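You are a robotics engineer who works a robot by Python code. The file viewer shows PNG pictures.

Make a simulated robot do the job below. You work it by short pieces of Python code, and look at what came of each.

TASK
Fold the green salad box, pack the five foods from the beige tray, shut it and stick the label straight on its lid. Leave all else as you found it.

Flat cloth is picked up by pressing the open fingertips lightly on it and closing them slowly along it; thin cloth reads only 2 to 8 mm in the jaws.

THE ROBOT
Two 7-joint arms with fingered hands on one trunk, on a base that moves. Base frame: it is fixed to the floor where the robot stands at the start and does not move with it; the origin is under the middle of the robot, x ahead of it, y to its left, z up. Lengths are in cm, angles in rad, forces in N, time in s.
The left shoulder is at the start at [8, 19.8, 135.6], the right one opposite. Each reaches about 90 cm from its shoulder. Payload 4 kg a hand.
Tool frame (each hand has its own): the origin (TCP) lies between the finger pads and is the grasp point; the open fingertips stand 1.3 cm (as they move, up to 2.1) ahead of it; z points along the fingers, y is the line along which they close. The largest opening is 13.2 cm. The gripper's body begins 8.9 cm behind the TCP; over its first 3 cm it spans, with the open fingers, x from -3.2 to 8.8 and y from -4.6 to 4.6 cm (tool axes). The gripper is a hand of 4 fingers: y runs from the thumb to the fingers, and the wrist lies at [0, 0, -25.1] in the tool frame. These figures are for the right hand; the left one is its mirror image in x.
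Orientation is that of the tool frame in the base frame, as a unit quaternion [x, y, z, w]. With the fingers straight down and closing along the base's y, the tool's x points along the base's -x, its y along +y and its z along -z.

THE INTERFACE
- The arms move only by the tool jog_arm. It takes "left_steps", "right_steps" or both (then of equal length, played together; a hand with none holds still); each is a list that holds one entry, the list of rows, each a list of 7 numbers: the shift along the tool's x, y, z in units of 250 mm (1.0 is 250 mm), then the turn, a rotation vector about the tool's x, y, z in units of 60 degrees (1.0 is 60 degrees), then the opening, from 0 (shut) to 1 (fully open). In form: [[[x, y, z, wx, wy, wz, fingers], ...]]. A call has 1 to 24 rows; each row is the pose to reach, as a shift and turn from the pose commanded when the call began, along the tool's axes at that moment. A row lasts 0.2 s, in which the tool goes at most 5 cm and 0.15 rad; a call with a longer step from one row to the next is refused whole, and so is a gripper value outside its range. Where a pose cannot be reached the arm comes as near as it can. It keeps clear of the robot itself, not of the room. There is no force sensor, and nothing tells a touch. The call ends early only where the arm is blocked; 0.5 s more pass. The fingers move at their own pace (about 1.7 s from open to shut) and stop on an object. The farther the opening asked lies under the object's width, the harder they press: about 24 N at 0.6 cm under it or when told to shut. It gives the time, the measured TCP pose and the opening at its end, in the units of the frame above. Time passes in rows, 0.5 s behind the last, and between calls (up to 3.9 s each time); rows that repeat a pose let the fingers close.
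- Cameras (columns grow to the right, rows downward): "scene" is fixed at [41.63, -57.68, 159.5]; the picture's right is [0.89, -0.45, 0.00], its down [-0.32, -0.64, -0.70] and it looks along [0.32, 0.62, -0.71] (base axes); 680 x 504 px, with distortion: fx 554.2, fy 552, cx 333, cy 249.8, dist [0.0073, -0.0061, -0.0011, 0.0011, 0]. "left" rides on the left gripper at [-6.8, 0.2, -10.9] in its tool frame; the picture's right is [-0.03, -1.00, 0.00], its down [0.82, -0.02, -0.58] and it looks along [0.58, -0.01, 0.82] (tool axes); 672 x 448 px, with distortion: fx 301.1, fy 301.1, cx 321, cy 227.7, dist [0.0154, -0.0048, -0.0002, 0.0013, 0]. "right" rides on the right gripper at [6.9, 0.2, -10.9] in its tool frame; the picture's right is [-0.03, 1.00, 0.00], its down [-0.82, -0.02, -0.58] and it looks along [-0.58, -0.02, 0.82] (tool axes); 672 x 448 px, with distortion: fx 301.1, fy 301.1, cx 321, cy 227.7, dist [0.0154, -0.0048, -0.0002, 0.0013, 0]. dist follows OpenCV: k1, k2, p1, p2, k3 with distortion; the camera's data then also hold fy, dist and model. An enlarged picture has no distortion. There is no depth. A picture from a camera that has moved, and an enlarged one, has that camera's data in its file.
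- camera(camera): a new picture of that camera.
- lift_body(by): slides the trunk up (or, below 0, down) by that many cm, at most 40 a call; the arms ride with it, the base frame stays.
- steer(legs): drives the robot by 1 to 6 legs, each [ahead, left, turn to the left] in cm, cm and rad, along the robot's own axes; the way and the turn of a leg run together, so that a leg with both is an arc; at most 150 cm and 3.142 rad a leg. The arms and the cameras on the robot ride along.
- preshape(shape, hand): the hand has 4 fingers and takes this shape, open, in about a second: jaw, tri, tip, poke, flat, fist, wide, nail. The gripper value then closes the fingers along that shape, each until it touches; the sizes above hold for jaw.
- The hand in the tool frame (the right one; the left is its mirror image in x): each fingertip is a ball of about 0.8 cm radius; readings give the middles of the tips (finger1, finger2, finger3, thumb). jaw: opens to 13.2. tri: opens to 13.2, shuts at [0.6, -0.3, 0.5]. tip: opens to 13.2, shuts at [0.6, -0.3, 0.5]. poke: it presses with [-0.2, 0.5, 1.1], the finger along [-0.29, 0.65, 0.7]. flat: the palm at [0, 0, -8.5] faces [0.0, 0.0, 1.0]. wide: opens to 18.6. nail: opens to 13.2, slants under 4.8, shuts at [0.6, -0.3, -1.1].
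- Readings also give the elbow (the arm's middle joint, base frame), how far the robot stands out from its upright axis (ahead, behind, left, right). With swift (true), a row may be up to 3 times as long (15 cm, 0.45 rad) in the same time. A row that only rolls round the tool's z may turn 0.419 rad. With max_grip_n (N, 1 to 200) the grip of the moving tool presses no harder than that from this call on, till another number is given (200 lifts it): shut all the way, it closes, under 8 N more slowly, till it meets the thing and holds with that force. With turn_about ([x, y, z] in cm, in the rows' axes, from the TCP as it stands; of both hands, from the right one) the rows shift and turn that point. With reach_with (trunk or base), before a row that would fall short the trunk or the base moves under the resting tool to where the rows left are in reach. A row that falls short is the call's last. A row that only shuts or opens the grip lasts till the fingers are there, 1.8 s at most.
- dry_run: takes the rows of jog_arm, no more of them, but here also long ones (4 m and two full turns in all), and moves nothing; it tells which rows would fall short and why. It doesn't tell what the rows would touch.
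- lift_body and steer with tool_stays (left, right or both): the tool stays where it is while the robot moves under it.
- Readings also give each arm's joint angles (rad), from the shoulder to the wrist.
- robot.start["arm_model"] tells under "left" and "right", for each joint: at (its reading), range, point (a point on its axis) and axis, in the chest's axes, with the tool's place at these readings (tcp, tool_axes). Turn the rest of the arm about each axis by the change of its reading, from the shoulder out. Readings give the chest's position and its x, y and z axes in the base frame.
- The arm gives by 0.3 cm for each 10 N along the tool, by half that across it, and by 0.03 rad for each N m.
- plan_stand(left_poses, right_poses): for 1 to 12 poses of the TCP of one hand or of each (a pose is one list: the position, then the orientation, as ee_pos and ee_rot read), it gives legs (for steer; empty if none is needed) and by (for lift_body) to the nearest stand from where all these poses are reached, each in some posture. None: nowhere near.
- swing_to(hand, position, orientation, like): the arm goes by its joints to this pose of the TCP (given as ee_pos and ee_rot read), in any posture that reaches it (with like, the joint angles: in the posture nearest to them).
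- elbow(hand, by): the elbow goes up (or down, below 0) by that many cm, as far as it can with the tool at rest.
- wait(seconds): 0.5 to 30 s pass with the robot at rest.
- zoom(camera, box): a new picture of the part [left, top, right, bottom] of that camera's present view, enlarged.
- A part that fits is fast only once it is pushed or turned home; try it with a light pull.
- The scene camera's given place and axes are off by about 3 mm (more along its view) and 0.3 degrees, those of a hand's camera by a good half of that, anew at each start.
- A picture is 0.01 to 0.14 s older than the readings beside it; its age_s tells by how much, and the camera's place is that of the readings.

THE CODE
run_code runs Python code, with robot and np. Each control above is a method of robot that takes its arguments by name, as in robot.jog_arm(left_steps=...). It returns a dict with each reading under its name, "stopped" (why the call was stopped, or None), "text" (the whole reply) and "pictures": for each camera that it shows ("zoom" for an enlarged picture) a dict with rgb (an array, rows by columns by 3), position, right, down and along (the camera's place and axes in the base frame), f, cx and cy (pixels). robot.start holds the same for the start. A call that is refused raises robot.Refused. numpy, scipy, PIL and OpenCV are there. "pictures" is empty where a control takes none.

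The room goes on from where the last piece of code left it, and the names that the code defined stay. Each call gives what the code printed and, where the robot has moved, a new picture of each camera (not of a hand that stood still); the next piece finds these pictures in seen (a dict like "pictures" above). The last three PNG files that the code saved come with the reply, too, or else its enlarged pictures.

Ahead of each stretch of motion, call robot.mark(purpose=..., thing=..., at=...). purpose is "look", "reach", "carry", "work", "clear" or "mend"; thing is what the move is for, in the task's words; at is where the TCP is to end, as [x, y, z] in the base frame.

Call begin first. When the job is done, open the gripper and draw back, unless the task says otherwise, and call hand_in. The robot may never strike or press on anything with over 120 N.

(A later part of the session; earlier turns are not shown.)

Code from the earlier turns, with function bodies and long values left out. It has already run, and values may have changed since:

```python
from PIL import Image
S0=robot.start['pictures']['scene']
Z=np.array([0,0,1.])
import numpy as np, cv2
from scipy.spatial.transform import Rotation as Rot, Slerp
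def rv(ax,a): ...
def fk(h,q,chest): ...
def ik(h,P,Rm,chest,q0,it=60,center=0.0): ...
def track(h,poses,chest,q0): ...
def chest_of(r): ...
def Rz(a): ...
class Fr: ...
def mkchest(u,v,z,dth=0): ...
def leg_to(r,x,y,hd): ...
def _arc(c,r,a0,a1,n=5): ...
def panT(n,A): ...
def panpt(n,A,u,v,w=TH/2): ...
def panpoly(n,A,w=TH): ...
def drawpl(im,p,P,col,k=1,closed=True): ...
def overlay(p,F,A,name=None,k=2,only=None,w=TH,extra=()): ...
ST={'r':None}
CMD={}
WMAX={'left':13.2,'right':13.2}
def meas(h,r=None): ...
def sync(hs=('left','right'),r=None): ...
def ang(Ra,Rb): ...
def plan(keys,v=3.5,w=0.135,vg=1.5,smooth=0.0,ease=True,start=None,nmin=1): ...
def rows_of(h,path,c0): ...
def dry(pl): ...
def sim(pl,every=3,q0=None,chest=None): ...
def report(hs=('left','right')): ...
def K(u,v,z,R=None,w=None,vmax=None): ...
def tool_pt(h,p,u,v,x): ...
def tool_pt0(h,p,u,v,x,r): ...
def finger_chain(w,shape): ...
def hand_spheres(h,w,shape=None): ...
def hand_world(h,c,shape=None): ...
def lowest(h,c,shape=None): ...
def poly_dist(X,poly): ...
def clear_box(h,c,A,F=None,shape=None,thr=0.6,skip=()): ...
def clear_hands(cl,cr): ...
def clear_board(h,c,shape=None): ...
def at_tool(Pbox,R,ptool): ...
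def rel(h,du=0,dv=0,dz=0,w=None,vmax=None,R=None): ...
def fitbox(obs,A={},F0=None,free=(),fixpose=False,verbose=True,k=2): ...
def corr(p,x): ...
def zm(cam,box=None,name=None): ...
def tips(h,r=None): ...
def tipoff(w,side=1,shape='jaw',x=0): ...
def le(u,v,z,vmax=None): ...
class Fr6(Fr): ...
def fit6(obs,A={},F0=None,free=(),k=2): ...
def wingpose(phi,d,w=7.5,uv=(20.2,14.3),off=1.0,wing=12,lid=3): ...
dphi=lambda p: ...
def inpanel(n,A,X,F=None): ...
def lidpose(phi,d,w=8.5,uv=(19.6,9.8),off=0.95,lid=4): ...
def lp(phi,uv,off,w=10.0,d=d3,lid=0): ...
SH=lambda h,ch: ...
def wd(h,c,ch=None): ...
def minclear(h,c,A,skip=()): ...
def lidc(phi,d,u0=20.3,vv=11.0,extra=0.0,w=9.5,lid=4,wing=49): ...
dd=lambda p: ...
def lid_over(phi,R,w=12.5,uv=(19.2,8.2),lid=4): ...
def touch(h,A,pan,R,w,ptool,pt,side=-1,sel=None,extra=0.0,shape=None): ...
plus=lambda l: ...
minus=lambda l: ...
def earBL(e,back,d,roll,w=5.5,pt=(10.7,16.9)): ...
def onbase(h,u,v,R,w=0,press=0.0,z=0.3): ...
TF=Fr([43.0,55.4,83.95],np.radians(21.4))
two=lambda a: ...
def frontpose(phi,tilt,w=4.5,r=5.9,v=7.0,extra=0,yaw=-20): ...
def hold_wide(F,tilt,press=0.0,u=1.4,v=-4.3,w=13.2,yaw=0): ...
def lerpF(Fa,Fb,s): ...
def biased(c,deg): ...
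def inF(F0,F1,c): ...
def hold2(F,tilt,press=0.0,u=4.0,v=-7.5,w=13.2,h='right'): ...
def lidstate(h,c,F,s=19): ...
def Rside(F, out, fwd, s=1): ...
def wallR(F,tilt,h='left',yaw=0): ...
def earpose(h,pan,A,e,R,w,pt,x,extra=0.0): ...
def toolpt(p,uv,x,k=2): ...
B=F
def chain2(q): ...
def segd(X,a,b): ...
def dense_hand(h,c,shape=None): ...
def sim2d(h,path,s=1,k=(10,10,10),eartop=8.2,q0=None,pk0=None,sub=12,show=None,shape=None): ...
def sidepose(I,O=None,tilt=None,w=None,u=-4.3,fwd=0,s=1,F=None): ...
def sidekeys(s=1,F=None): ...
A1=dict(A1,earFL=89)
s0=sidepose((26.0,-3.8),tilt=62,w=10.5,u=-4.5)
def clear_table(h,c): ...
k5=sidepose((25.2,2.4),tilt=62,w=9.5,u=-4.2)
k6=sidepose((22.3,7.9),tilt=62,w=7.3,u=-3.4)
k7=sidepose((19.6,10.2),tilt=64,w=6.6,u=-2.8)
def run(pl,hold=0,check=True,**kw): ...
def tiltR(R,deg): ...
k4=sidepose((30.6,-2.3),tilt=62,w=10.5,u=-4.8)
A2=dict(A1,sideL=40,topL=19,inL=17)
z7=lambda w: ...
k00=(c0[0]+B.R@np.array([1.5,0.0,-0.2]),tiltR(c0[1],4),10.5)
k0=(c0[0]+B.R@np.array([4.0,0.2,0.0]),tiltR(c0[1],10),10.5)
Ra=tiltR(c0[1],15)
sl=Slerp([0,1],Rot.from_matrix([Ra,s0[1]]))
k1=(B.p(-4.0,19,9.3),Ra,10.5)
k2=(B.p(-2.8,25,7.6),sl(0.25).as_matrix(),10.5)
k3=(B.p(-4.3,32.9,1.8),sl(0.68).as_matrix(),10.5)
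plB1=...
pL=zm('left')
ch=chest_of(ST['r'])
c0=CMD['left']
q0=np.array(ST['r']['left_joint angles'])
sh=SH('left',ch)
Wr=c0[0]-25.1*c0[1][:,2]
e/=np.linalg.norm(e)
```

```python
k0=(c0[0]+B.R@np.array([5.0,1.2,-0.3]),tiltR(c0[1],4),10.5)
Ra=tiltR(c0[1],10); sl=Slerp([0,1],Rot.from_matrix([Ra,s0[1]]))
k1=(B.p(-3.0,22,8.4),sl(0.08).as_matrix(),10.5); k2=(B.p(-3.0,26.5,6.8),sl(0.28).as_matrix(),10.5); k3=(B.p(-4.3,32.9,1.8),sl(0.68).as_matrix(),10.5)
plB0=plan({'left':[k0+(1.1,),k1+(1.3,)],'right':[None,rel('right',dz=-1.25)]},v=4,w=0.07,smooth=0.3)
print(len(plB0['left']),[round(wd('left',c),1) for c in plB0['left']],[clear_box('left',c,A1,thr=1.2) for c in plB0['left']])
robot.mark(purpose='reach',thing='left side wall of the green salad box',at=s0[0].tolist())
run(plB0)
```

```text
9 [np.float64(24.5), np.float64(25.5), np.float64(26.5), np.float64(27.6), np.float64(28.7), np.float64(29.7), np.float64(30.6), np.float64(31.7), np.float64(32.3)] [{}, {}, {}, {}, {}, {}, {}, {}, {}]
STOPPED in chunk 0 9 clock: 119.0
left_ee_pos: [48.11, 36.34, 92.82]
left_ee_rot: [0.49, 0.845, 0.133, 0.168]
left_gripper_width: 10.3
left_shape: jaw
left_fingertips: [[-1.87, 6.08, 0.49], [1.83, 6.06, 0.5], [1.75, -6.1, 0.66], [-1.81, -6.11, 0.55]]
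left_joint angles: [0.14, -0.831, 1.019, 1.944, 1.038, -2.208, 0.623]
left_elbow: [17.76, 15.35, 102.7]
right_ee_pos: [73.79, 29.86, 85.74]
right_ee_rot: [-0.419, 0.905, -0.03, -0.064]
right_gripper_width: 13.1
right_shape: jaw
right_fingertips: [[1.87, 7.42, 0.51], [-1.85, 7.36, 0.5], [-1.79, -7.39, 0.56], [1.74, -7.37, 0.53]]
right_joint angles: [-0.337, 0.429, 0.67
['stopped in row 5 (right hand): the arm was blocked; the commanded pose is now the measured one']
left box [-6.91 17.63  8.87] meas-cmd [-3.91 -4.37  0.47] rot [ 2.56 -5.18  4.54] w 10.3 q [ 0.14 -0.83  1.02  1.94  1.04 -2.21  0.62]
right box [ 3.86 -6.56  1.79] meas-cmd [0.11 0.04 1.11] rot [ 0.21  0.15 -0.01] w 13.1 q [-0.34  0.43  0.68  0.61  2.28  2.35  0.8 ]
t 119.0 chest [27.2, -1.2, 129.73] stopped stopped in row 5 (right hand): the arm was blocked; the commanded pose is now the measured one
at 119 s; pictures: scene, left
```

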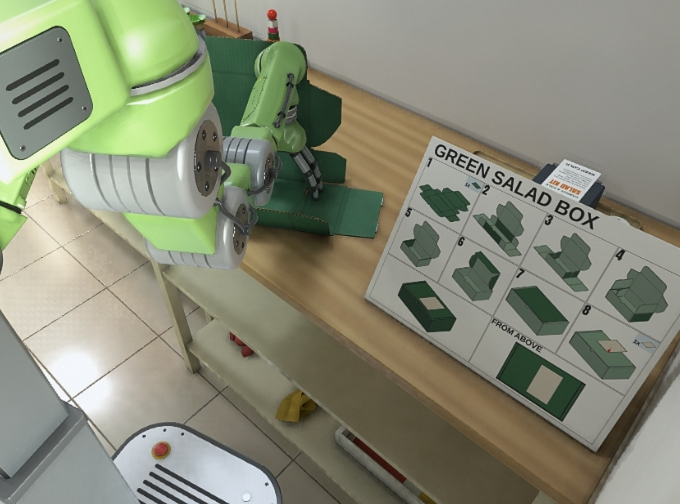

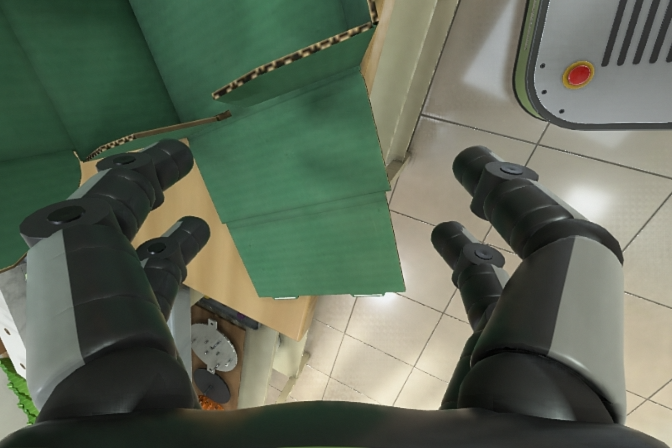

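```python
print(ST['r']['text'][-700:])
sync(); CMD['right']=(CMD['right'][0],CMD['right'][1],13.2); CMD['left']=(CMD['left'][0],CMD['left'][1],10.5)
ch=chest_of(ST['r'])
for h in ('left','right'):
    pts=fk(h,ST['r'][h+'_joint angles'],ch)[2]; print(h,TF.inv(pts).round(0).tolist())
c0=CMD['left']
plB1=plan({'left':[k1+(2.0,),k2+(3.0,),k3,k4,s0+(2.5,)]},v=4,w=0.12,smooth=0.3)
print(len(plB1['left']),[round(wd('left',c),1) for c in plB1['left']],[(i,clear_box('left',c,A1,thr=1.0)) for i,c in enumerate(plB1['left']) if clear_box('left',c,A1,thr=1.0)])
run(plB1)
```

```text
right_shape: jaw
right_fingertips: [[1.87, 7.42, 0.51], [-1.85, 7.36, 0.5], [-1.79, -7.39, 0.56], [1.74, -7.37, 0.53]]
right_joint angles: [-0.337, 0.429, 0.677, 0.606, 2.278, 2.351, 0.801]
right_elbow: [58.95, 7.05, 109.99]
left joints allow a turn about the tool's z of: [4.014, -0.175]
right joints allow a turn about the tool's z of: [2.269, -4.014]
trunk travel left (down, up): [-70.6, 13.4]
robot x, y, heading: [27.27, -1.24, 0.634]
stands out: [65.5, 27.5, 29.3, 28.4]
chest position: [27.2, -1.2, 129.73]
chest axes: [[0.8052, 0.5931, -0.0017], [-0.5931, 0.8052, -0.0005], [0.0011, 0.0014, 1.0]]
stopped in row 5 (right hand): the arm was blocked; the commanded pose is now the measured one
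left [[-33.0, -26.0, 56.0], [-33.0, -26.0, 46.0], [-44.0, -31.0, 34.0], [-38.0, -28.0, 19.0], [-29.0, -24.0, 21.0], [-13.0, -17.0, 32.0], [-10.0, -18.0, 25.0]]
right [[-23.0, -64.0, 56.0], [-23.0, -64.0, 46.0], [-17.0, -60.0, 31.0], [-3.0, -51.0, 26.0], [5.0, -45.0, 24.0], [22.0, -33.0, 27.0], [21.0, -34.0, 20.0]]
17 [np.float64(27.1), np.float64(28.9), np.float64(30.9), np.float64(32.4), np.float64(33.5), np.float64(35.1), np.float64(37.0), np.float64(39.2), np.float64(41.8), np.float64(44.5), np.float64(47.5), np.float64(50.9), np.float64(54.3), np.float64(57.7), np.float64(59.1), np.float64(58.7), np.float64(58.6)] []
STOPPED in chunk 0 17 clock: 119.9
left_ee_pos: [48.11, 36.33, 92.82]
left_ee_rot: [0.49, 0.845, 0.132, 0.169]
left_gripper_width: 10.3
left_shape: jaw
left_fingertips: [[-1.87, 6.08, 0.49], [1.83, 6.06, 0.5], [1.75, -6.1, 0.66], [-1.81, -6.11, 0.55]]
left_joint angles: [0.141, -0.803, 0.991, 1.97, 1.065, -2.248, 0.654]
left_elbow: [17.88, 15.42, 101.82]
right_ee_pos: [73.81, 29.86, 85.76]
right_ee_rot: [-0.419, 0.905, -0.03, -0.064]
right_gripper_width: 13.16
right_shape: jaw
right_fingertips: [[1.87, 7.42, 0.51], [-1.76, 7.44, 0.61], [-1.79, -7.39, 0.56], [1.74, -7.37, 0.53]]
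right_joint angles: [-0.335, 0.421, 0
["stopped in row 1 (left hand): the arm was blocked (arm near the robot's body); the commanded pose is now the measured one"]
left box [-6.92 17.63  8.87] meas-cmd [ -2.42 -11.66  17.78] rot [29.16 29.8  60.28] w 10.3 q [ 0.14 -0.8   0.99  1.97  1.06 -2.25  0.65]
right box [ 3.87 -6.58  1.81] meas-cmd [ 0.01 -0.02  0.02] rot [0. 0. 0.] w 13.16 q [-0.34  0.42  0.71  0.57  2.28  2.35  0.81]
t 119.9 chest [27.24, -1.06, 129.26] stopped stopped in row 1 (left hand): the arm was blocked (arm near the robot's body); the commanded pose is now the measured one
at 120 s; pictures: scene
```

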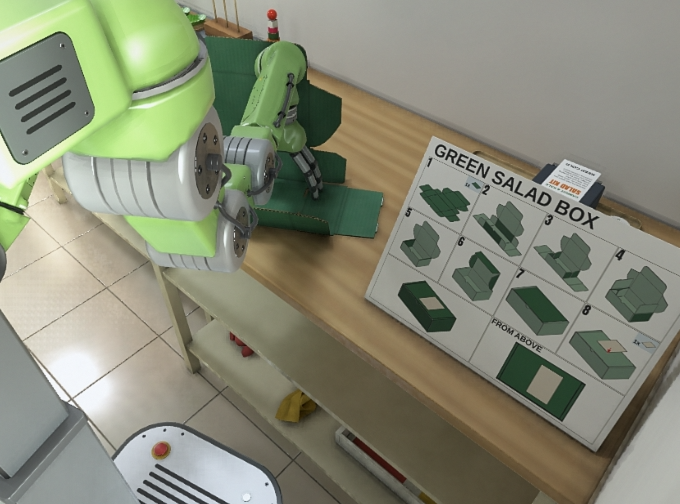

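```python
print(ST['r']['text'][-520:])
sync(); CMD['right']=(CMD['right'][0],CMD['right'][1],13.2); CMD['left']=(CMD['left'][0],CMD['left'][1],10.5)
c0=CMD['left']; ch=chest_of(ST['r'])
for nm,d in dict(fw=(1,0,0),bk=(-1,0,0),l=(0,1,0),r=(0,-1,0),up=(0,0,1),dn=(0,0,-1)).items():
    print(nm,[dry({'left':[(c0[0]+ch[1]@np.array(d)*m,c0[1],10.5)]}).split('\n')[0][:110] for m in (1,4,9)])
for a in (-0.3,0.3): print(a,dry({'left':[(c0[0],c0[1]@Rz(a),10.5)]}).split('\n')[0][:200])
ps=zm('scene'); im=cv2.resize(np.asarray(ps['rgb']).astype('uint8'),None,fx=2,fy=2)
for h in ('left','right'):
    pts=fk(h,ST['r'][h+'_joint angles'],ch)[2]; drawpl(im,ps,np.vstack([pts,meas(h)[0]]),(255,0,0),2,closed=False)
Image.fromarray(im).save('s.png')
Image.fromarray(np.asarray(S0['rgb']).astype('uint8')).save('s0.png')
```

```text
.335, 0.421, 0.714, 0.574, 2.281, 2.347, 0.805]
right_elbow: [58.77, 6.91, 110.37]
left joints allow a turn about the tool's z of: [4.014, -0.175]
trunk travel left (down, up): [-70.4, 13.6]
robot x, y, heading: [27.27, -1.24, 0.634]
stands out: [65.5, 27.5, 29.3, 28.4]
chest position: [27.24, -1.06, 129.26]
chest axes: [[0.8052, 0.593, -0.0017], [-0.593, 0.8052, -0.0004], [0.0011, 0.0014, 1.0]]
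stopped in row 1 (left hand): the arm was blocked (arm near the robot's body); the commanded pose is now the measured one
fw ['every row is in reach', 'every row is in reach', 'every row is in reach']
bk ['every row is in reach', 'every row is in reach', "left hand would fall short: row 1 (row 1: the arm would meet the robot's body; short by 2.2 cm and 0.0 rad; no"]
l ['every row is in reach', 'every row is in reach', 'every row is in reach']
r ['every row is in reach', 'every row is in reach', 'every row is in reach']
up ['every row is in reach', 'every row is in reach', 'every row is in reach']
dn ['every row is in reach', 'every row is in reach', 'every row is in reach']
-0.3 every row is in reach
0.3 every row is in reach
at 120 s; pictures: scene, s.png, s0.png
```

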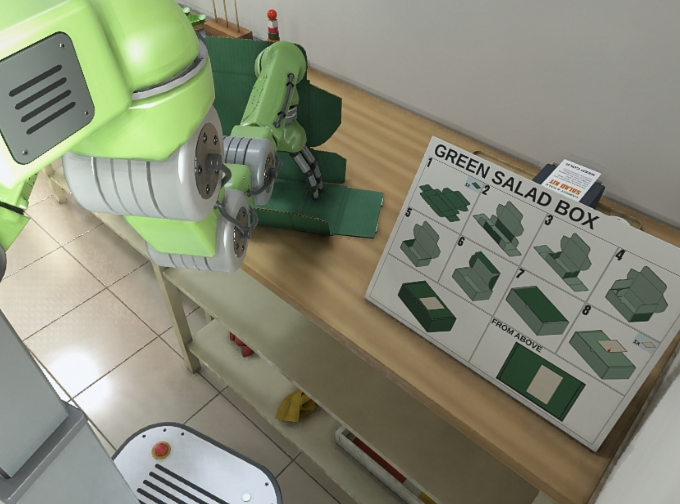

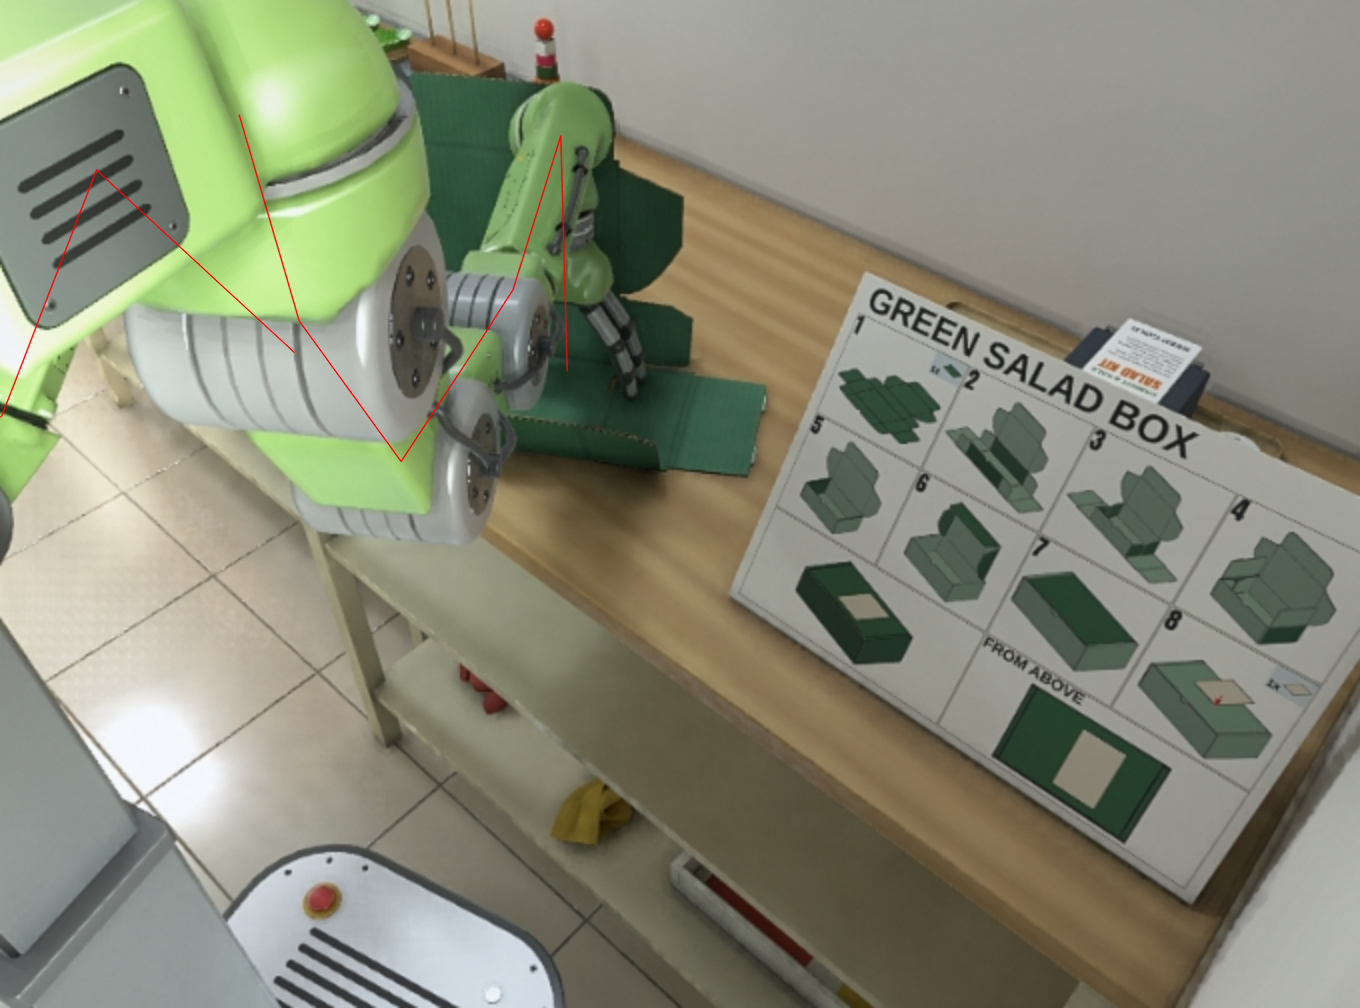

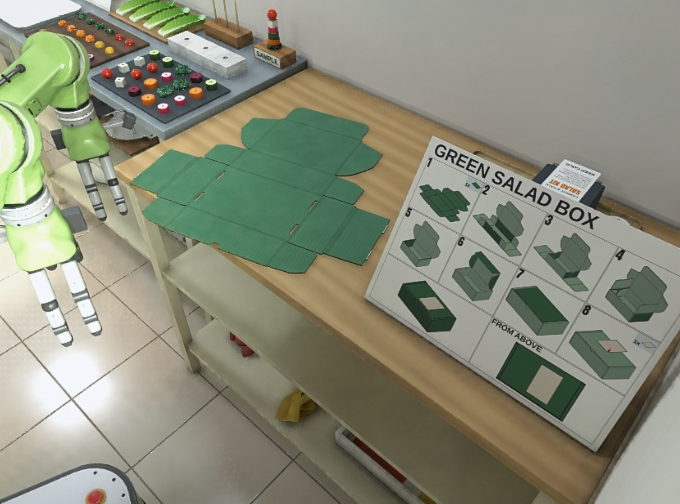

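```python
plB0=plan({'left':[k1+(1.6,),k2+(2.0,)]},v=4,w=0.09,smooth=0.3)
print(len(plB0['left']), np.array(rows_of('left',plB0['left'],CMD['left'])).round(3))
r=run(plB0,check=False)
```

```text
8 [[ 0.03  0.01  0.    0.01 -0.01  0.    0.8 ]
 [ 0.09  0.03  0.01  0.03 -0.04  0.01  0.8 ]
 [ 0.14  0.05  0.01  0.05 -0.06  0.02  0.8 ]
 [ 0.2   0.07  0.01  0.07 -0.08  0.03  0.8 ]
 [ 0.26  0.06  0.01  0.05 -0.12  0.07  0.8 ]
 [ 0.31  0.03  0.02  0.01 -0.16  0.13  0.8 ]
 [ 0.37  0.    0.02 -0.03 -0.2   0.19  0.8 ]
 [ 0.4  -0.01  0.02 -0.05 -0.21  0.22  0.8 ]]
STOPPED in chunk 0 8 clock: 120.8
left_ee_pos: [48.1, 36.34, 92.82]
left_ee_rot: [0.49, 0.845, 0.132, 0.169]
left_gripper_width: 10.3
left_shape: jaw
left_fingertips: [[-1.87, 6.08, 0.49], [1.83, 6.06, 0.5], [1.75, -6.1, 0.66], [-1.81, -6.11, 0.55]]
left_joint angles: [0.141, -0.803, 0.991, 1.97, 1.065, -2.248, 0.656]
left_elbow: [17.88, 15.42, 101.82]
right_ee_pos: [73.8, 29.87, 85.75]
right_ee_rot: [-0.419, 0.905, -0.031, -0.063]
right_gripper_width: 13.16
right_shape: jaw
right_fingertips: [[1.87, 7.42, 0.51], [-1.8, 7.44, 0.48], [-1.79, -7.39, 0.56], [1.74, -7.37, 0.53]]
right_joint angles: [-0.337, 0.422, 0.7
["stopped in row 1 (left hand): the arm was blocked (arm near the robot's body); the commanded pose is now the measured one"]
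left box [-6.92 17.64  8.87] meas-cmd [-3.92 -8.86  2.07] rot [ 8.28  2.37 16.7 ] w 10.3 q [ 0.14 -0.8   0.99  1.97  1.06 -2.25  0.66]
right box [ 3.87 -6.57  1.8 ] meas-cmd [ 0.    0.01 -0.01] rot [-0.15 -0.05  0.01] w 13.16 q [-0.34  0.42  0.71  0.57  2.28  2.35  0.81]
t 120.8 chest [27.24, -1.05, 129.26] stopped stopped in row 1 (left hand): the arm was blocked (arm near the robot's body); the commanded pose is now the measured one
at 121 s; pictures: scene
```

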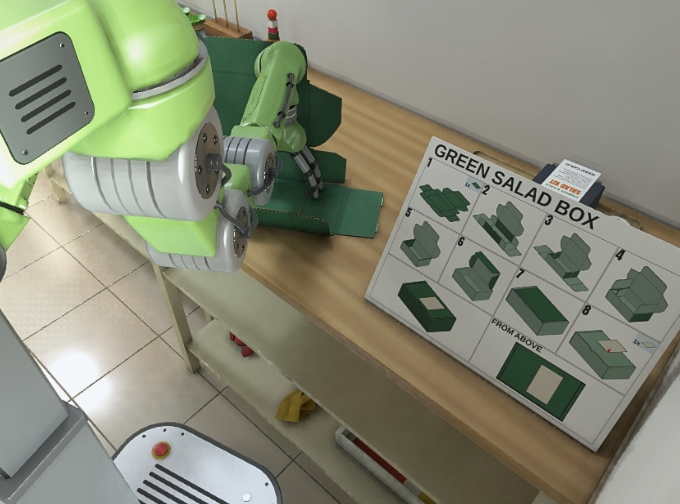

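```python
print(ST['r']['text'][-480:])
sync(); CMD['right']=(CMD['right'][0],CMD['right'][1],13.2); CMD['left']=(CMD['left'][0],CMD['left'][1],10.5)
c0=CMD['left']
for ax,nm in (([0,0,1],'z'),([1,0,0],'x'),([0,1,0],'y')):
    for sg in (1,-1):
        print(nm,sg,dry({'left':[(c0[0],c0[1]@rv(ax,sg*0.1*i),10.5) for i in range(1,13)]}).split('\n')[0][:260])
ch=chest_of(ST['r'])
for nm,d in dict(fw=(1,0,0),l=(0,1,0),r=(0,-1,0),up=(0,0,1),dn=(0,0,-1)).items():
    print(nm,dry({'left':[(c0[0]+ch[1]@np.array(d)*m*0.7,c0[1],10.5) for m in range(1,25)]}).split('\n')[0][:260])
print(dry(plB0).split('\n')[0])
print(robot.start.keys())
```

```text
.805]
right_elbow: [58.77, 6.91, 110.37]
left joints allow a turn about the tool's z of: [4.014, -0.175]
trunk travel left (down, up): [-70.2, 13.8]
robot x, y, heading: [27.27, -1.24, 0.634]
stands out: [65.5, 27.5, 29.3, 28.4]
chest position: [27.24, -1.05, 129.26]
chest axes: [[0.8052, 0.5931, -0.0018], [-0.5931, 0.8052, -0.0005], [0.0011, 0.0015, 1.0]]
stopped in row 1 (left hand): the arm was blocked (arm near the robot's body); the commanded pose is now the measured one
z 1 every row is in reach
z -1 every row is in reach
x 1 left hand would fall short: row 6, 7, 8, 9, 10, 11, 12 (row 6: joint 3, 6 at its end (1 is at the shoulder); short by 0.1 cm and 0.105 rad; no clear posture reaches the last pose from here; it does with the base 31.8 cm ahead and -31.8 to the left; with reach_
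x -1 left hand would fall short: row 3, 4, 5, 6, 7, 8, 9, 10, 11, 12 (row 3: the arm would meet the robot's body; short by 0.0 cm and 0.052 rad; the last pose is in reach with the trunk moved by -60.0 cm; with reach_with the robot looks for a place from which the r
y 1 left hand would fall short: row 12 (row 12: the arm would meet the other arm; short by 0.0 cm and 0.087 rad; the last pose is in reach with the trunk moved by 5.0 cm; with reach_with the robot looks for a place from which the rows are in reach)
y -1 every row is in reach
fw every row is in reach
l every row is in reach
r every row is in reach
up left hand would fall short: row 15, 16, 17, 18, 19, 20, 21, 22, 23, 24 (row 15: the arm would meet the robot's body; short by 0.7 cm and 0.0 rad; the last pose is in reach with the trunk moved by 10.0 cm; with reach_with the robot looks for a place from which 
dn every row is in reach
every row is in reach
dict_keys(['stopped', 'text', 'clock', 'left_ee_pos', 'left_ee_rot', 'left_gripper_width', 'left_shape', 'left_fingertips', 'left_joint angles', 'left_elbow', 'right_ee_pos', 'right_ee_rot', 'right_gripper_width', 'right_shape', 'right_fingertips', 'right_joint angles', 'right_elbow', 'trunk travel left (down, up)', 'robot x, y, heading', 'stands out', 'chest position', 'chest axes', 'pictures', 'arm_model'])
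at 121 s; pictures: scene
```

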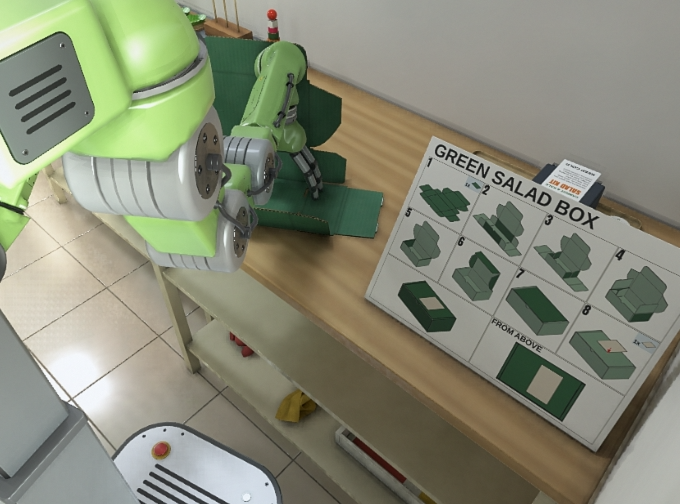

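```python
q0=np.array(ST['r']['left_joint angles']); ch=chest_of(ST['r'])
kt=sidepose((31.5,4.5),tilt=48,w=10.5,u=-4.5)
q1=track('left',[(p[0],p[1]) for p in plan({'left':[k1,k2,kt]})['left']],ch,q0)[-1][0]
print(q0,q1.round(2),B.inv(kt[0]))
for s_ in np.linspace(0,1,11):
    p,R,_,_=fk('left',q0+(q1-q0)*s_,ch); c=(p,R,10.5)
    print(round(s_,1),B.inv(p).round(1),clear_box('left',c,A1,thr=2.5),clear_table('left',c),round(wd('left',c),1))
```

```text
[ 0.14 -0.8   0.99  1.97  1.06 -2.25  0.66] [ 0.97 -0.26  1.18  0.61  1.92 -2.79 -0.88] [-4.5  35.92  0.34]
0.0 [-7.  17.7  8.9] {} (8.9, 'tip-') 25.9
0.1 [-6.  19.   6.7] {'earFL': (2.11, 'tip+')} (7.2, 'tip+') 29.1
0.2 [-5.3 20.5  4.8] {'inL': (1.53, 'tip-')} (5.1, 'tip+') 32.1
0.3 [-4.6 22.1  3.2] {'inL': (-0.34, 'tip-')} (3.5, 'tip+') 35.0
0.4 [-4.2 23.9  1.9] {'sideL': (2.16, 'tip+'), 'topL': (2.04, 'tip+'), 'inL': (0.73, 'dist-')} (2.3, 'tip+') 37.7
0.5 [-3.8 25.7  1. ] {'sideL': (2.24, 'tip+'), 'topL': (1.84, 'tip+'), 'inL': (1.34, 'tip+')} (1.6, 'tip+') 40.3
0.6 [-3.6 27.7  0.3] {'topL': (2.48, 'tip+'), 'inL': (1.09, 'tip+')} (1.4, 'tip+') 42.7
0.7 [-3.6 29.7 -0. ] {'inL': (1.24, 'tip+')} (1.5, 'tip+') 44.9
0.8 [-3.8 31.7 -0.1] {'inL': (1.73, 'tip+')} (2.4, 'tip+') 46.9
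0.9 [-4.  33.8  0. ] {} (4.2, 'tip+') 48.7
1.0 [-4.5 35.9  0.3] {} (6.4, 'tip+') 50.3
at 121 s; pictures: none, as the robot has not moved
```

```python
sl=Slerp([0,1],Rot.from_matrix([tiltR(CMD['left'][1],6),s0[1]]))
kt=(B.p(-3.0,27.5,8.5),sl(0.32).as_matrix(),10.5)
q1=track('left',[(p[0],p[1]) for p in plan({'left':[k1,kt]})['left']],ch,q0)[-1][0]; print(q1.round(2))
ok=True
for s_ in np.linspace(0,1,6):
    p,R,_,_=fk('left',q0+(q1-q0)*s_,ch); c=(p,R,10.5); cb=clear_box('left',c,A1,thr=2.0)
    print(round(s_,1),B.inv(p).round(1),cb,clear_table('left',c),round(wd('left',c),1)); ok&=not cb
if ok:
    robot.mark(purpose='reach',thing='left side wall of the green salad box',at=s0[0].tolist())
    try:
        r=robot.swing_to(hand='left',position=kt[0].tolist(),orientation=Rot.from_matrix(kt[1]).as_quat().tolist(),like=q1.tolist()); print(r['text'][-500:]); sync(r=r); report()
    except robot.Refused as e: print('refused',e)
```

```text
[ 0.71 -0.64  1.14  1.53  1.68 -2.53  0.12]
0.0 [-7.  17.7  8.9] {} (8.9, 'tip-') 25.9
0.2 [-6.  19.1  8.3] {} (8.4, 'tip-') 27.7
0.4 [-5.1 20.9  7.9] {} (8.1, 'tip-') 29.5
0.6 [-4.3 22.8  7.9] {} (8.1, 'tip-') 31.2
0.8 [-3.6 25.   8.1] {} (8.2, 'tip-') 32.8
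1.0 [-3.  27.5  8.5] {} (8.6, 'tip-') 34.4
0.56], [1.74, -7.37, 0.53]]
right_joint angles: [-0.337, 0.421, 0.714, 0.576, 2.281, 2.347, 0.805]
right_elbow: [58.56, 6.84, 110.23]
trunk travel left (down, up): [-70.2, 13.8]
robot x, y, heading: [27.27, -1.23, 0.634]
stands out: [65.5, 27.5, 29.3, 28.3]
chest position: [27.24, -1.04, 129.26]
chest axes: [[0.8051, 0.5931, -0.0017], [-0.5931, 0.8051, -0.0006], [0.0011, 0.0015, 1.0]]
stopped (left hand): the arm was blocked (arm near the robot's body); the commanded pose is now the measured one
left box [-6.91 17.65  8.91] meas-cmd [0. 0. 0.] rot [0. 0. 0.] w 10.3 q [ 0.14 -0.81  0.99  1.97  1.06 -2.25  0.66]
right box [ 3.87 -6.56  1.8 ] meas-cmd [0. 0. 0.] rot [0. 0. 0.] w 13.16 q [-0.34  0.42  0.71  0.58  2.28  2.35  0.81]
t 121.5 chest [27.24, -1.04, 129.26] stopped stopped (left hand): the arm was blocked (arm near the robot's body); the commanded pose is now the measured one
at 122 s; pictures: scene
```

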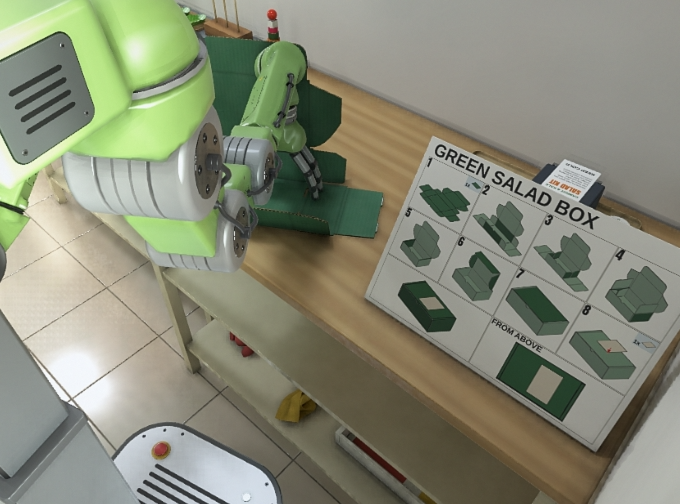

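```python
r=robot.wait(seconds=1.0); print(r['text']); ST['r']=r
ch=chest_of(r)
for h in ('left','right'):
    p,R,pts,ax=fk(h,r[h+'_joint angles'],ch); print(h,'fk-meas',(p-meas(h)[0]).round(2),((pts-ch[0])@ch[1]).round(1).tolist())
print(robot.dry_run(left_steps=z7(0.79),right_steps=z7(1.0))['text']); print(tips('left'),tips('right'))
pL=zm('left',name='l.png'); pR=zm('right',name='r.png')
```

```text
clock: 122.5
left_ee_pos: [48.11, 36.36, 92.81]
left_ee_rot: [0.49, 0.845, 0.132, 0.169]
left_gripper_width: 10.3
left_shape: jaw
left_fingertips: [[-1.87, 6.08, 0.49], [1.83, 6.06, 0.5], [1.75, -6.1, 0.66], [-1.81, -6.11, 0.55]]
left_joint angles: [0.141, -0.803, 0.991, 1.969, 1.063, -2.246, 0.654]
left_elbow: [17.88, 15.42, 101.82]
right_ee_pos: [73.79, 29.87, 85.74]
right_ee_rot: [-0.419, 0.905, -0.031, -0.063]
right_gripper_width: 13.12
right_shape: jaw
right_fingertips: [[1.87, 7.42, 0.51], [-1.8, 7.44, 0.48], [-1.79, -7.39, 0.56], [1.74, -7.37, 0.53]]
right_joint angles: [-0.337, 0.421, 0.714, 0.576, 2.281, 2.347, 0.805]
right_elbow: [58.64, 6.93, 110.03]
trunk travel left (down, up): [-70.2, 13.8]
robot x, y, heading: [27.27, -1.24, 0.634]
stands out: [65.5, 27.5, 29.3, 28.3]
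chest position: [27.24, -1.04, 129.26]
chest axes: [[0.8052, 0.5931, -0.0018], [-0.5931, 0.8052, -0.0005], [0.0011, 0.0015, 1.0]]
left fk-meas [-0.05  0.01  0.04] [[7.8, 19.7, 10.0], [7.8, 19.7, 0.0], [-4.1, 18.0, -11.6], [2.5, 18.9, -27.5], [12.6, 20.3, -25.0], [29.7, 22.8, -13.5], [32.3, 21.4, -19.9]]
right fk-meas [-0.06 -0.09  0.15] [[7.8, -19.9, 10.0], [7.8, -19.9, 0.0], [14.3, -17.6, -15.3], [30.1, -12.0, -19.1], [39.8, -8.7, -21.3], [59.1, -1.9, -18.4], [58.2, -2.1, -25.3]]
every row is in reach
left fingertips at the last pose, as now bent (base frame): [[53.9, 37.7, 95.1], [52.2, 40.9, 94.5], [42.7, 34.9, 89.7], [44.4, 31.8, 90.3]]
right fingertips at the last pose, as now bent (base frame): [[66.7, 33.0, 85.7], [69.0, 35.7, 85.2], [80.3, 26.2, 85.3], [78.0, 23.4, 85.8]]
[[53.94 37.71 95.02]
 [52.22 40.92 94.43]
 [42.8  34.97 89.57]
 [44.39 31.85 90.22]] [[66.89 33.2  85.47]
 [69.23 35.99 84.99]
 [80.52 26.38 84.96]
 [78.25 23.73 85.48]]
at 122 s; pictures: scene, l.png, r.png
```

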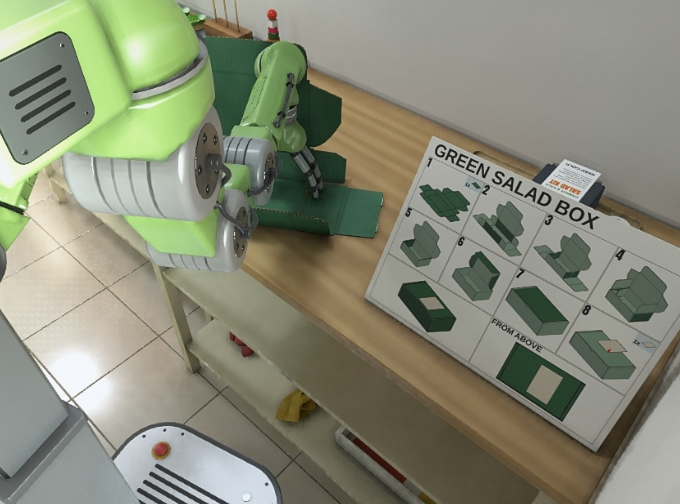

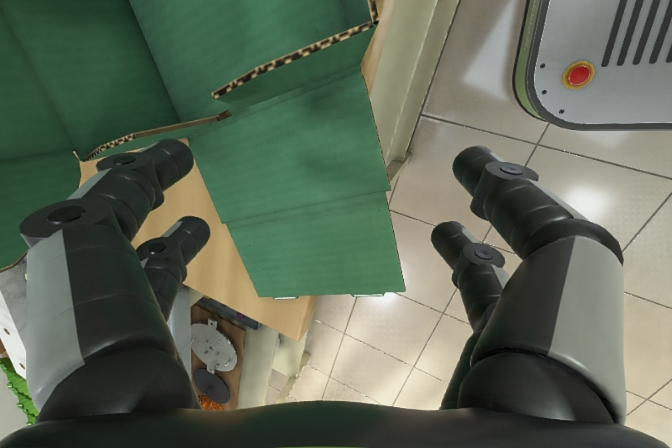

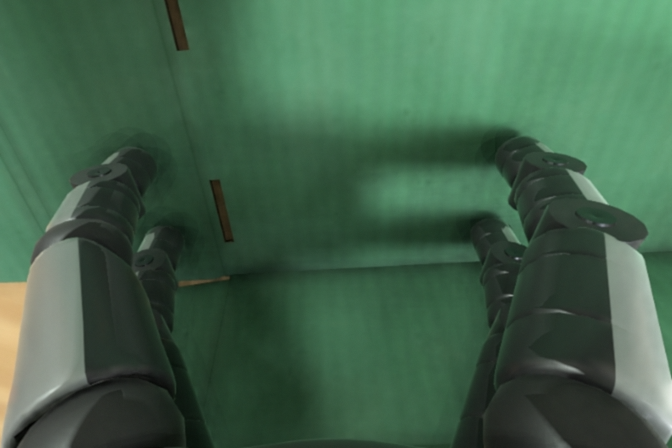

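```python
robot.mark(purpose='mend',thing='left arm stopped near the body',at=(CMD['left'][0]-Z*2).tolist())
for nm,d in (('down',(0,0,-1)),('fw-right',(0.7,-0.7,0)),('back',(-1,0,0))):
    sync(('left',)); c0=(CMD['left'][0],CMD['left'][1],10.5); CMD['left']=c0; ch=chest_of(ST['r'])
    pl={'left':[(c0[0]+ch[1]@np.array(d)*m,c0[1],10.5) for m in (0.4,1.0,1.6)]}
    r=robot.jog_arm(left_steps=[rows_of('left',pl['left'],c0)]); ST['r']=r
    print(nm,r['stopped'],B.inv(meas('left')[0]),r['left_joint angles'],r['clock'],[l for l in r['text'].split('\n') if 'allow' in l])
    if not r['stopped']: CMD['left']=pl['left'][-1]; break
```

```text
down None [-7.01 17.71  7.22] [0.14, -0.796, 0.934, 1.979, 1.019, -2.182, 0.606] 124.1 ["left joints allow a turn about the tool's z of: [3.84, -0.175]"]
at 124 s; pictures: scene, left
```

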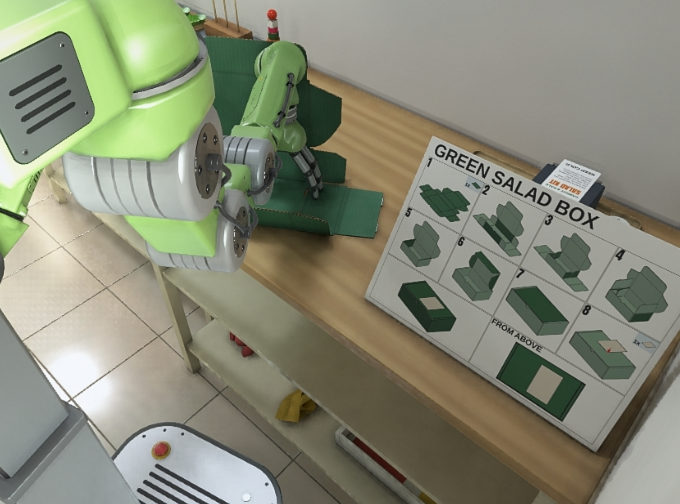

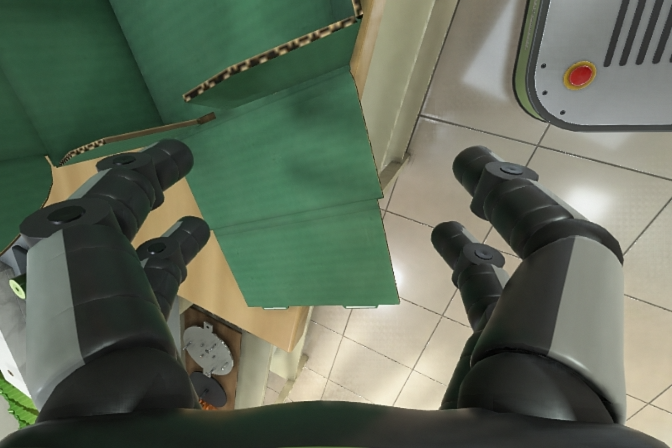

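```python
ch=chest_of(ST['r']); c0=CMD['left']; q0=np.array(ST['r']['left_joint angles']); sh=SH('left',ch)
Wr=c0[0]-25.1*c0[1][:,2]
def wristpose(P,Wt,R0):
    z=(P-Wt)/np.linalg.norm(P-Wt); a=np.cross(R0[:,2],z); Rr=rv(a,np.arcsin(np.linalg.norm(a))) if np.linalg.norm(a)>1e-6 else np.eye(3)
    return Rr@R0
Wt=Wr+ch[1]@np.array([11,-0.6,0.5]); Pt=c0[0]+ch[1]@np.array([3.5,2.5,0.5])
ct=(Pt,wristpose(Pt,Wt,c0[1])@Rz(0.2),13.2)
pl=plan({'left':[ct]},v=1.5,w=0.075)
print(len(pl['left']),B.inv(Pt),[clear_box('left',c,A1,thr=1.5) for c in pl['left']],clear_hands(ct,CMD['right'])); sim(pl,every=1)
```

```text
7 [-2.86 19.12  7.75] [{}, {}, {}, {}, {'earBL': (1.38, 'tip+')}, {'earBL': (0.77, 'tip+')}, {'earBL': (0.53, 'tip+')}] (11.9, 'tip+', 'mid+')
left 7 rows; max err 0.00 cm 0.000 rad
   0 [ 0.14 -0.77  0.97  1.93  1.05 -2.24  0.62] 0.00 elbow [-41.  28.  17.]
   1 [ 0.13 -0.74  1.03  1.83  1.09 -2.33  0.66] 0.00 elbow [-39.  28.  18.]
   2 [ 0.12 -0.71  1.1   1.74  1.12 -2.42  0.69] 0.00 elbow [-38.  28.  18.]
   3 [ 0.11 -0.68  1.17  1.63  1.16 -2.5   0.71] 0.00 elbow [-36.  28.  19.]
   4 [ 0.1  -0.66  1.24  1.51  1.18 -2.56  0.73] 0.00 elbow [-34.  27.  20.]
   5 [ 0.09 -0.63  1.31  1.39  1.19 -2.62  0.74] 0.00 elbow [-33.  27.  21.]
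   6 [ 0.08 -0.62  1.35  1.33  1.19 -2.64  0.73] 0.00 elbow [-32.  27.  22.]
at 124 s; pictures: none, as the robot has not moved
```

```python
Wt=Wr+ch[1]@np.array([3.0,-0.2,0.0]); Pt=B.p(-4.5,21.5,7.3)
ct=(Pt,wristpose(Pt,Wt,c0[1])@Rz(0.95),8.5)
pl=plan({'left':[ct]},v=1.5,w=0.14)
print(len(pl['left']),B.R.T@ct[1][:,2],[clear_box('left',c,A1,thr=1.5) for c in pl['left']],clear_hands(ct,CMD['right'])); sim(pl,every=1)
```

```text
8 [ 0.3  -0.1  -0.95] [{'earFL': (1.45, 'tip+')}, {'earFL': (1.28, 'tip+')}, {'earFL': (1.27, 'tip+')}, {'earFL': (1.43, 'tip+')}, {}, {}, {}, {}] (15.9, 'tip+', 'mid+')
left 8 rows; max err 0.00 cm 0.000 rad
   0 [ 0.14 -0.77  0.93  1.96  1.03 -2.21  0.55] 0.00 elbow [-42.  29.  17.]
   1 [ 0.14 -0.74  0.93  1.95  1.04 -2.26  0.45] 0.00 elbow [-41.  28.  17.]
   2 [ 0.14 -0.72  0.93  1.94  1.04 -2.3   0.34] 0.00 elbow [-40.  28.  17.]
   3 [ 0.13 -0.7   0.93  1.93  1.03 -2.34  0.23] 0.00 elbow [-40.  28.  17.]
   4 [ 0.13 -0.67  0.92  1.93  1.02 -2.37  0.11] 0.00 elbow [-39.  28.  17.]
   5 [ 0.13 -0.65  0.9   1.93  1.   -2.38 -0.02] 0.00 elbow [-39.  28.  17.]
   6 [ 0.12 -0.63  0.88  1.94  0.98 -2.39 -0.15] 0.00 elbow [-39.  28.  16.]
   7 [ 0.12 -0.63  0.88  1.94  0.96 -2.39 -0.22] 0.00 elbow [-39.  28.  16.]
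at 124 s; pictures: none, as the robot has not moved
```

```python
P1=c0[0]+B.R@np.array([0,0.6,0]); ka=(P1,wristpose(P1,Wr,c0[1])@Rz(0.5),7.5)
Wt=Wr+ch[1]@np.array([6.5,0.0,0.0]); Pt=B.p(-3.5,22,7.3); kb=(Pt,wristpose(Pt,Wt,c0[1])@Rz(0.95),8.5)
sl=Slerp([0,1],Rot.from_matrix([kb[1],s0[1]]))
k2=(B.p(-3.5,28,6.0),sl(0.3).as_matrix(),10.0); k3=(B.p(-4.3,33.4,1.2),sl(0.72).as_matrix(),10.5)
pl=plan({'left':[ka,kb,k2,k3,k4,s0+(2.5,)]},v=3.5,w=0.14,smooth=0.3)
print(len(pl['left']),[(i,clear_box('left',c,A1,thr=1.0)) for i,c in enumerate(pl['left']) if clear_box('left',c,A1,thr=1.0)],min(clear_table('left',c)[0] for c in pl['left'])); sim(pl,every=2)
```

```text
19 [(1, {'earFL': (0.97, 'tip+')}), (2, {'earFL': (0.79, 'tip+')}), (3, {'earFL': (0.83, 'tip+')})] 2.0
left 19 rows; max err 0.00 cm 0.000 rad
   0 [ 0.14 -0.78  0.92  1.97  1.03 -2.19  0.55] 0.00 elbow [-42.  29.  17.]
   2 [ 0.14 -0.75  0.88  2.    1.04 -2.23  0.3 ] 0.00 elbow [-42.  29.  17.]
   4 [ 0.14 -0.7   0.89  1.97  1.06 -2.33  0.11] 0.00 elbow [-40.  28.  17.]
   6 [ 0.12 -0.63  0.98  1.82  1.08 -2.5  -0.01] 0.00 elbow [-37.  28.  17.]
   8 [ 0.29 -0.6   1.01  1.74  1.19 -2.54 -0.26] 0.00 elbow [-36.  28.  18.]
   10 [ 0.65 -0.58  1.06  1.53  1.55 -2.58 -0.52] 0.00 elbow [-35.  28.  18.]
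   12 [ 0.87 -0.47  1.1   1.15  1.83 -2.67 -0.7 ] 0.00 elbow [-32.  31.  19.]
   14 [ 0.97 -0.22  0.94  0.77  1.93 -2.69 -0.93] 0.00 elbow [-29.  34.  19.]
   16 [ 0.98  0.05  0.61  0.57  1.86 -2.58 -1.2 ] 0.00 elbow [-26.  37.  18.]
   18 [ 0.91 -0.01  0.61  0.62  1.81 -2.46 -1.26] 0.00 elbow [-27.  35.  17.]
at 124 s; pictures: none, as the robot has not moved
```

```python
robot.mark(purpose='reach',thing='left side wall of the green salad box',at=s0[0].tolist())
r=run(pl)
print([l for l in r['text'].split('\n') if 'allow' in l])
```

```text
left box [-4.59 29.25 -9.04] meas-cmd [-0.09 -0.03 -0.13] rot [0.15 0.03 0.14] w 10.48 q [ 0.91  0.02  0.48  0.74  1.83 -2.49 -1.22]
right box [ 3.96 -6.59  1.85] meas-cmd [ 0.09 -0.03  0.05] rot [-0.21  0.11 -0.09] w 13.12 q [-0.34  0.42  0.7   0.58  2.29  2.33  0.82]
t 128.4 chest [27.29, -0.93, 129.8] stopped None
["left joints allow a turn about the tool's z of: [1.92, -4.538]"]
at 128 s; pictures: scene, left
```

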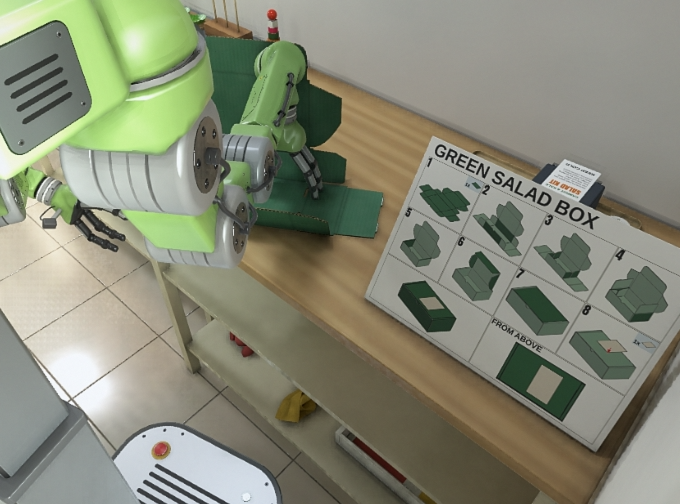

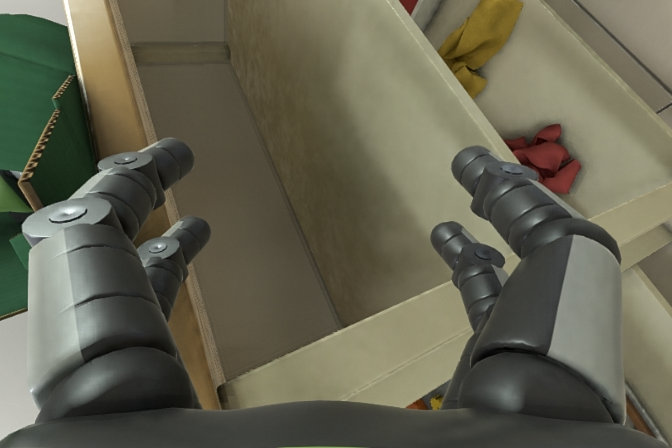

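```python
import re,ast
def cmd_offset(h):
    t=robot.dry_run(**{h+'_steps':z7(float(np.clip(CMD[h][2]/WMAX[h],0,1)))})['text']
    l=[x for x in t.split('\n') if x.startswith(h+' fingertips')][0]; T=np.array(ast.literal_eval(l.split(': ')[1]))
    return (T-tips(h)).mean(0)
o=cmd_offset('right'); print(o@B.R, cmd_offset('left')@B.R)
CMD['right']=(meas('right')[0]+o,meas('right')[1],13.2); print(B.inv(CMD['right'][0]))
pr=(np.r_[CMD['right'][0][:2],B.o[2]+1.78-1.15],CMD['right'][1],13.2)
k45=sidepose((25.9,-2.8),tilt=62,w=10.4,u=-4.5)
pl=plan({'left':[k45,k5+(2.5,),k6+(2.5,),k7+(2.5,)],'right':[pr+(0.7,),None,None,None]},v=4,w=0.14,smooth=0.3)
robot.mark(purpose='work',thing='left side wall of the green salad box',at=k7[0].tolist())
r=run(pl)
pL=zm('left'); overlay(pL,B,A2,'l.png')
```

```text
[-0.42  0.05  0.21] [0.05 0.05 0.21]
[ 3.54 -6.54  2.06]
left box [-2.77 21.74  6.82] meas-cmd [ 0.03 -0.11  0.09] rot [-0.03 -0.01  0.02] w 6.49 q [ 0.72 -0.43  1.16  0.86  2.17 -2.63 -0.67]
right box [ 4.07 -6.48  1.72] meas-cmd [0.54 0.06 1.09] rot [ 0.2  -1.39  0.04] w 13.1 q [-0.34  0.43  0.67  0.6   2.32  2.29  0.84]
t 131.5 chest [26.96, -1.3, 129.96] stopped None
at 132 s; pictures: scene, left, l.png
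```

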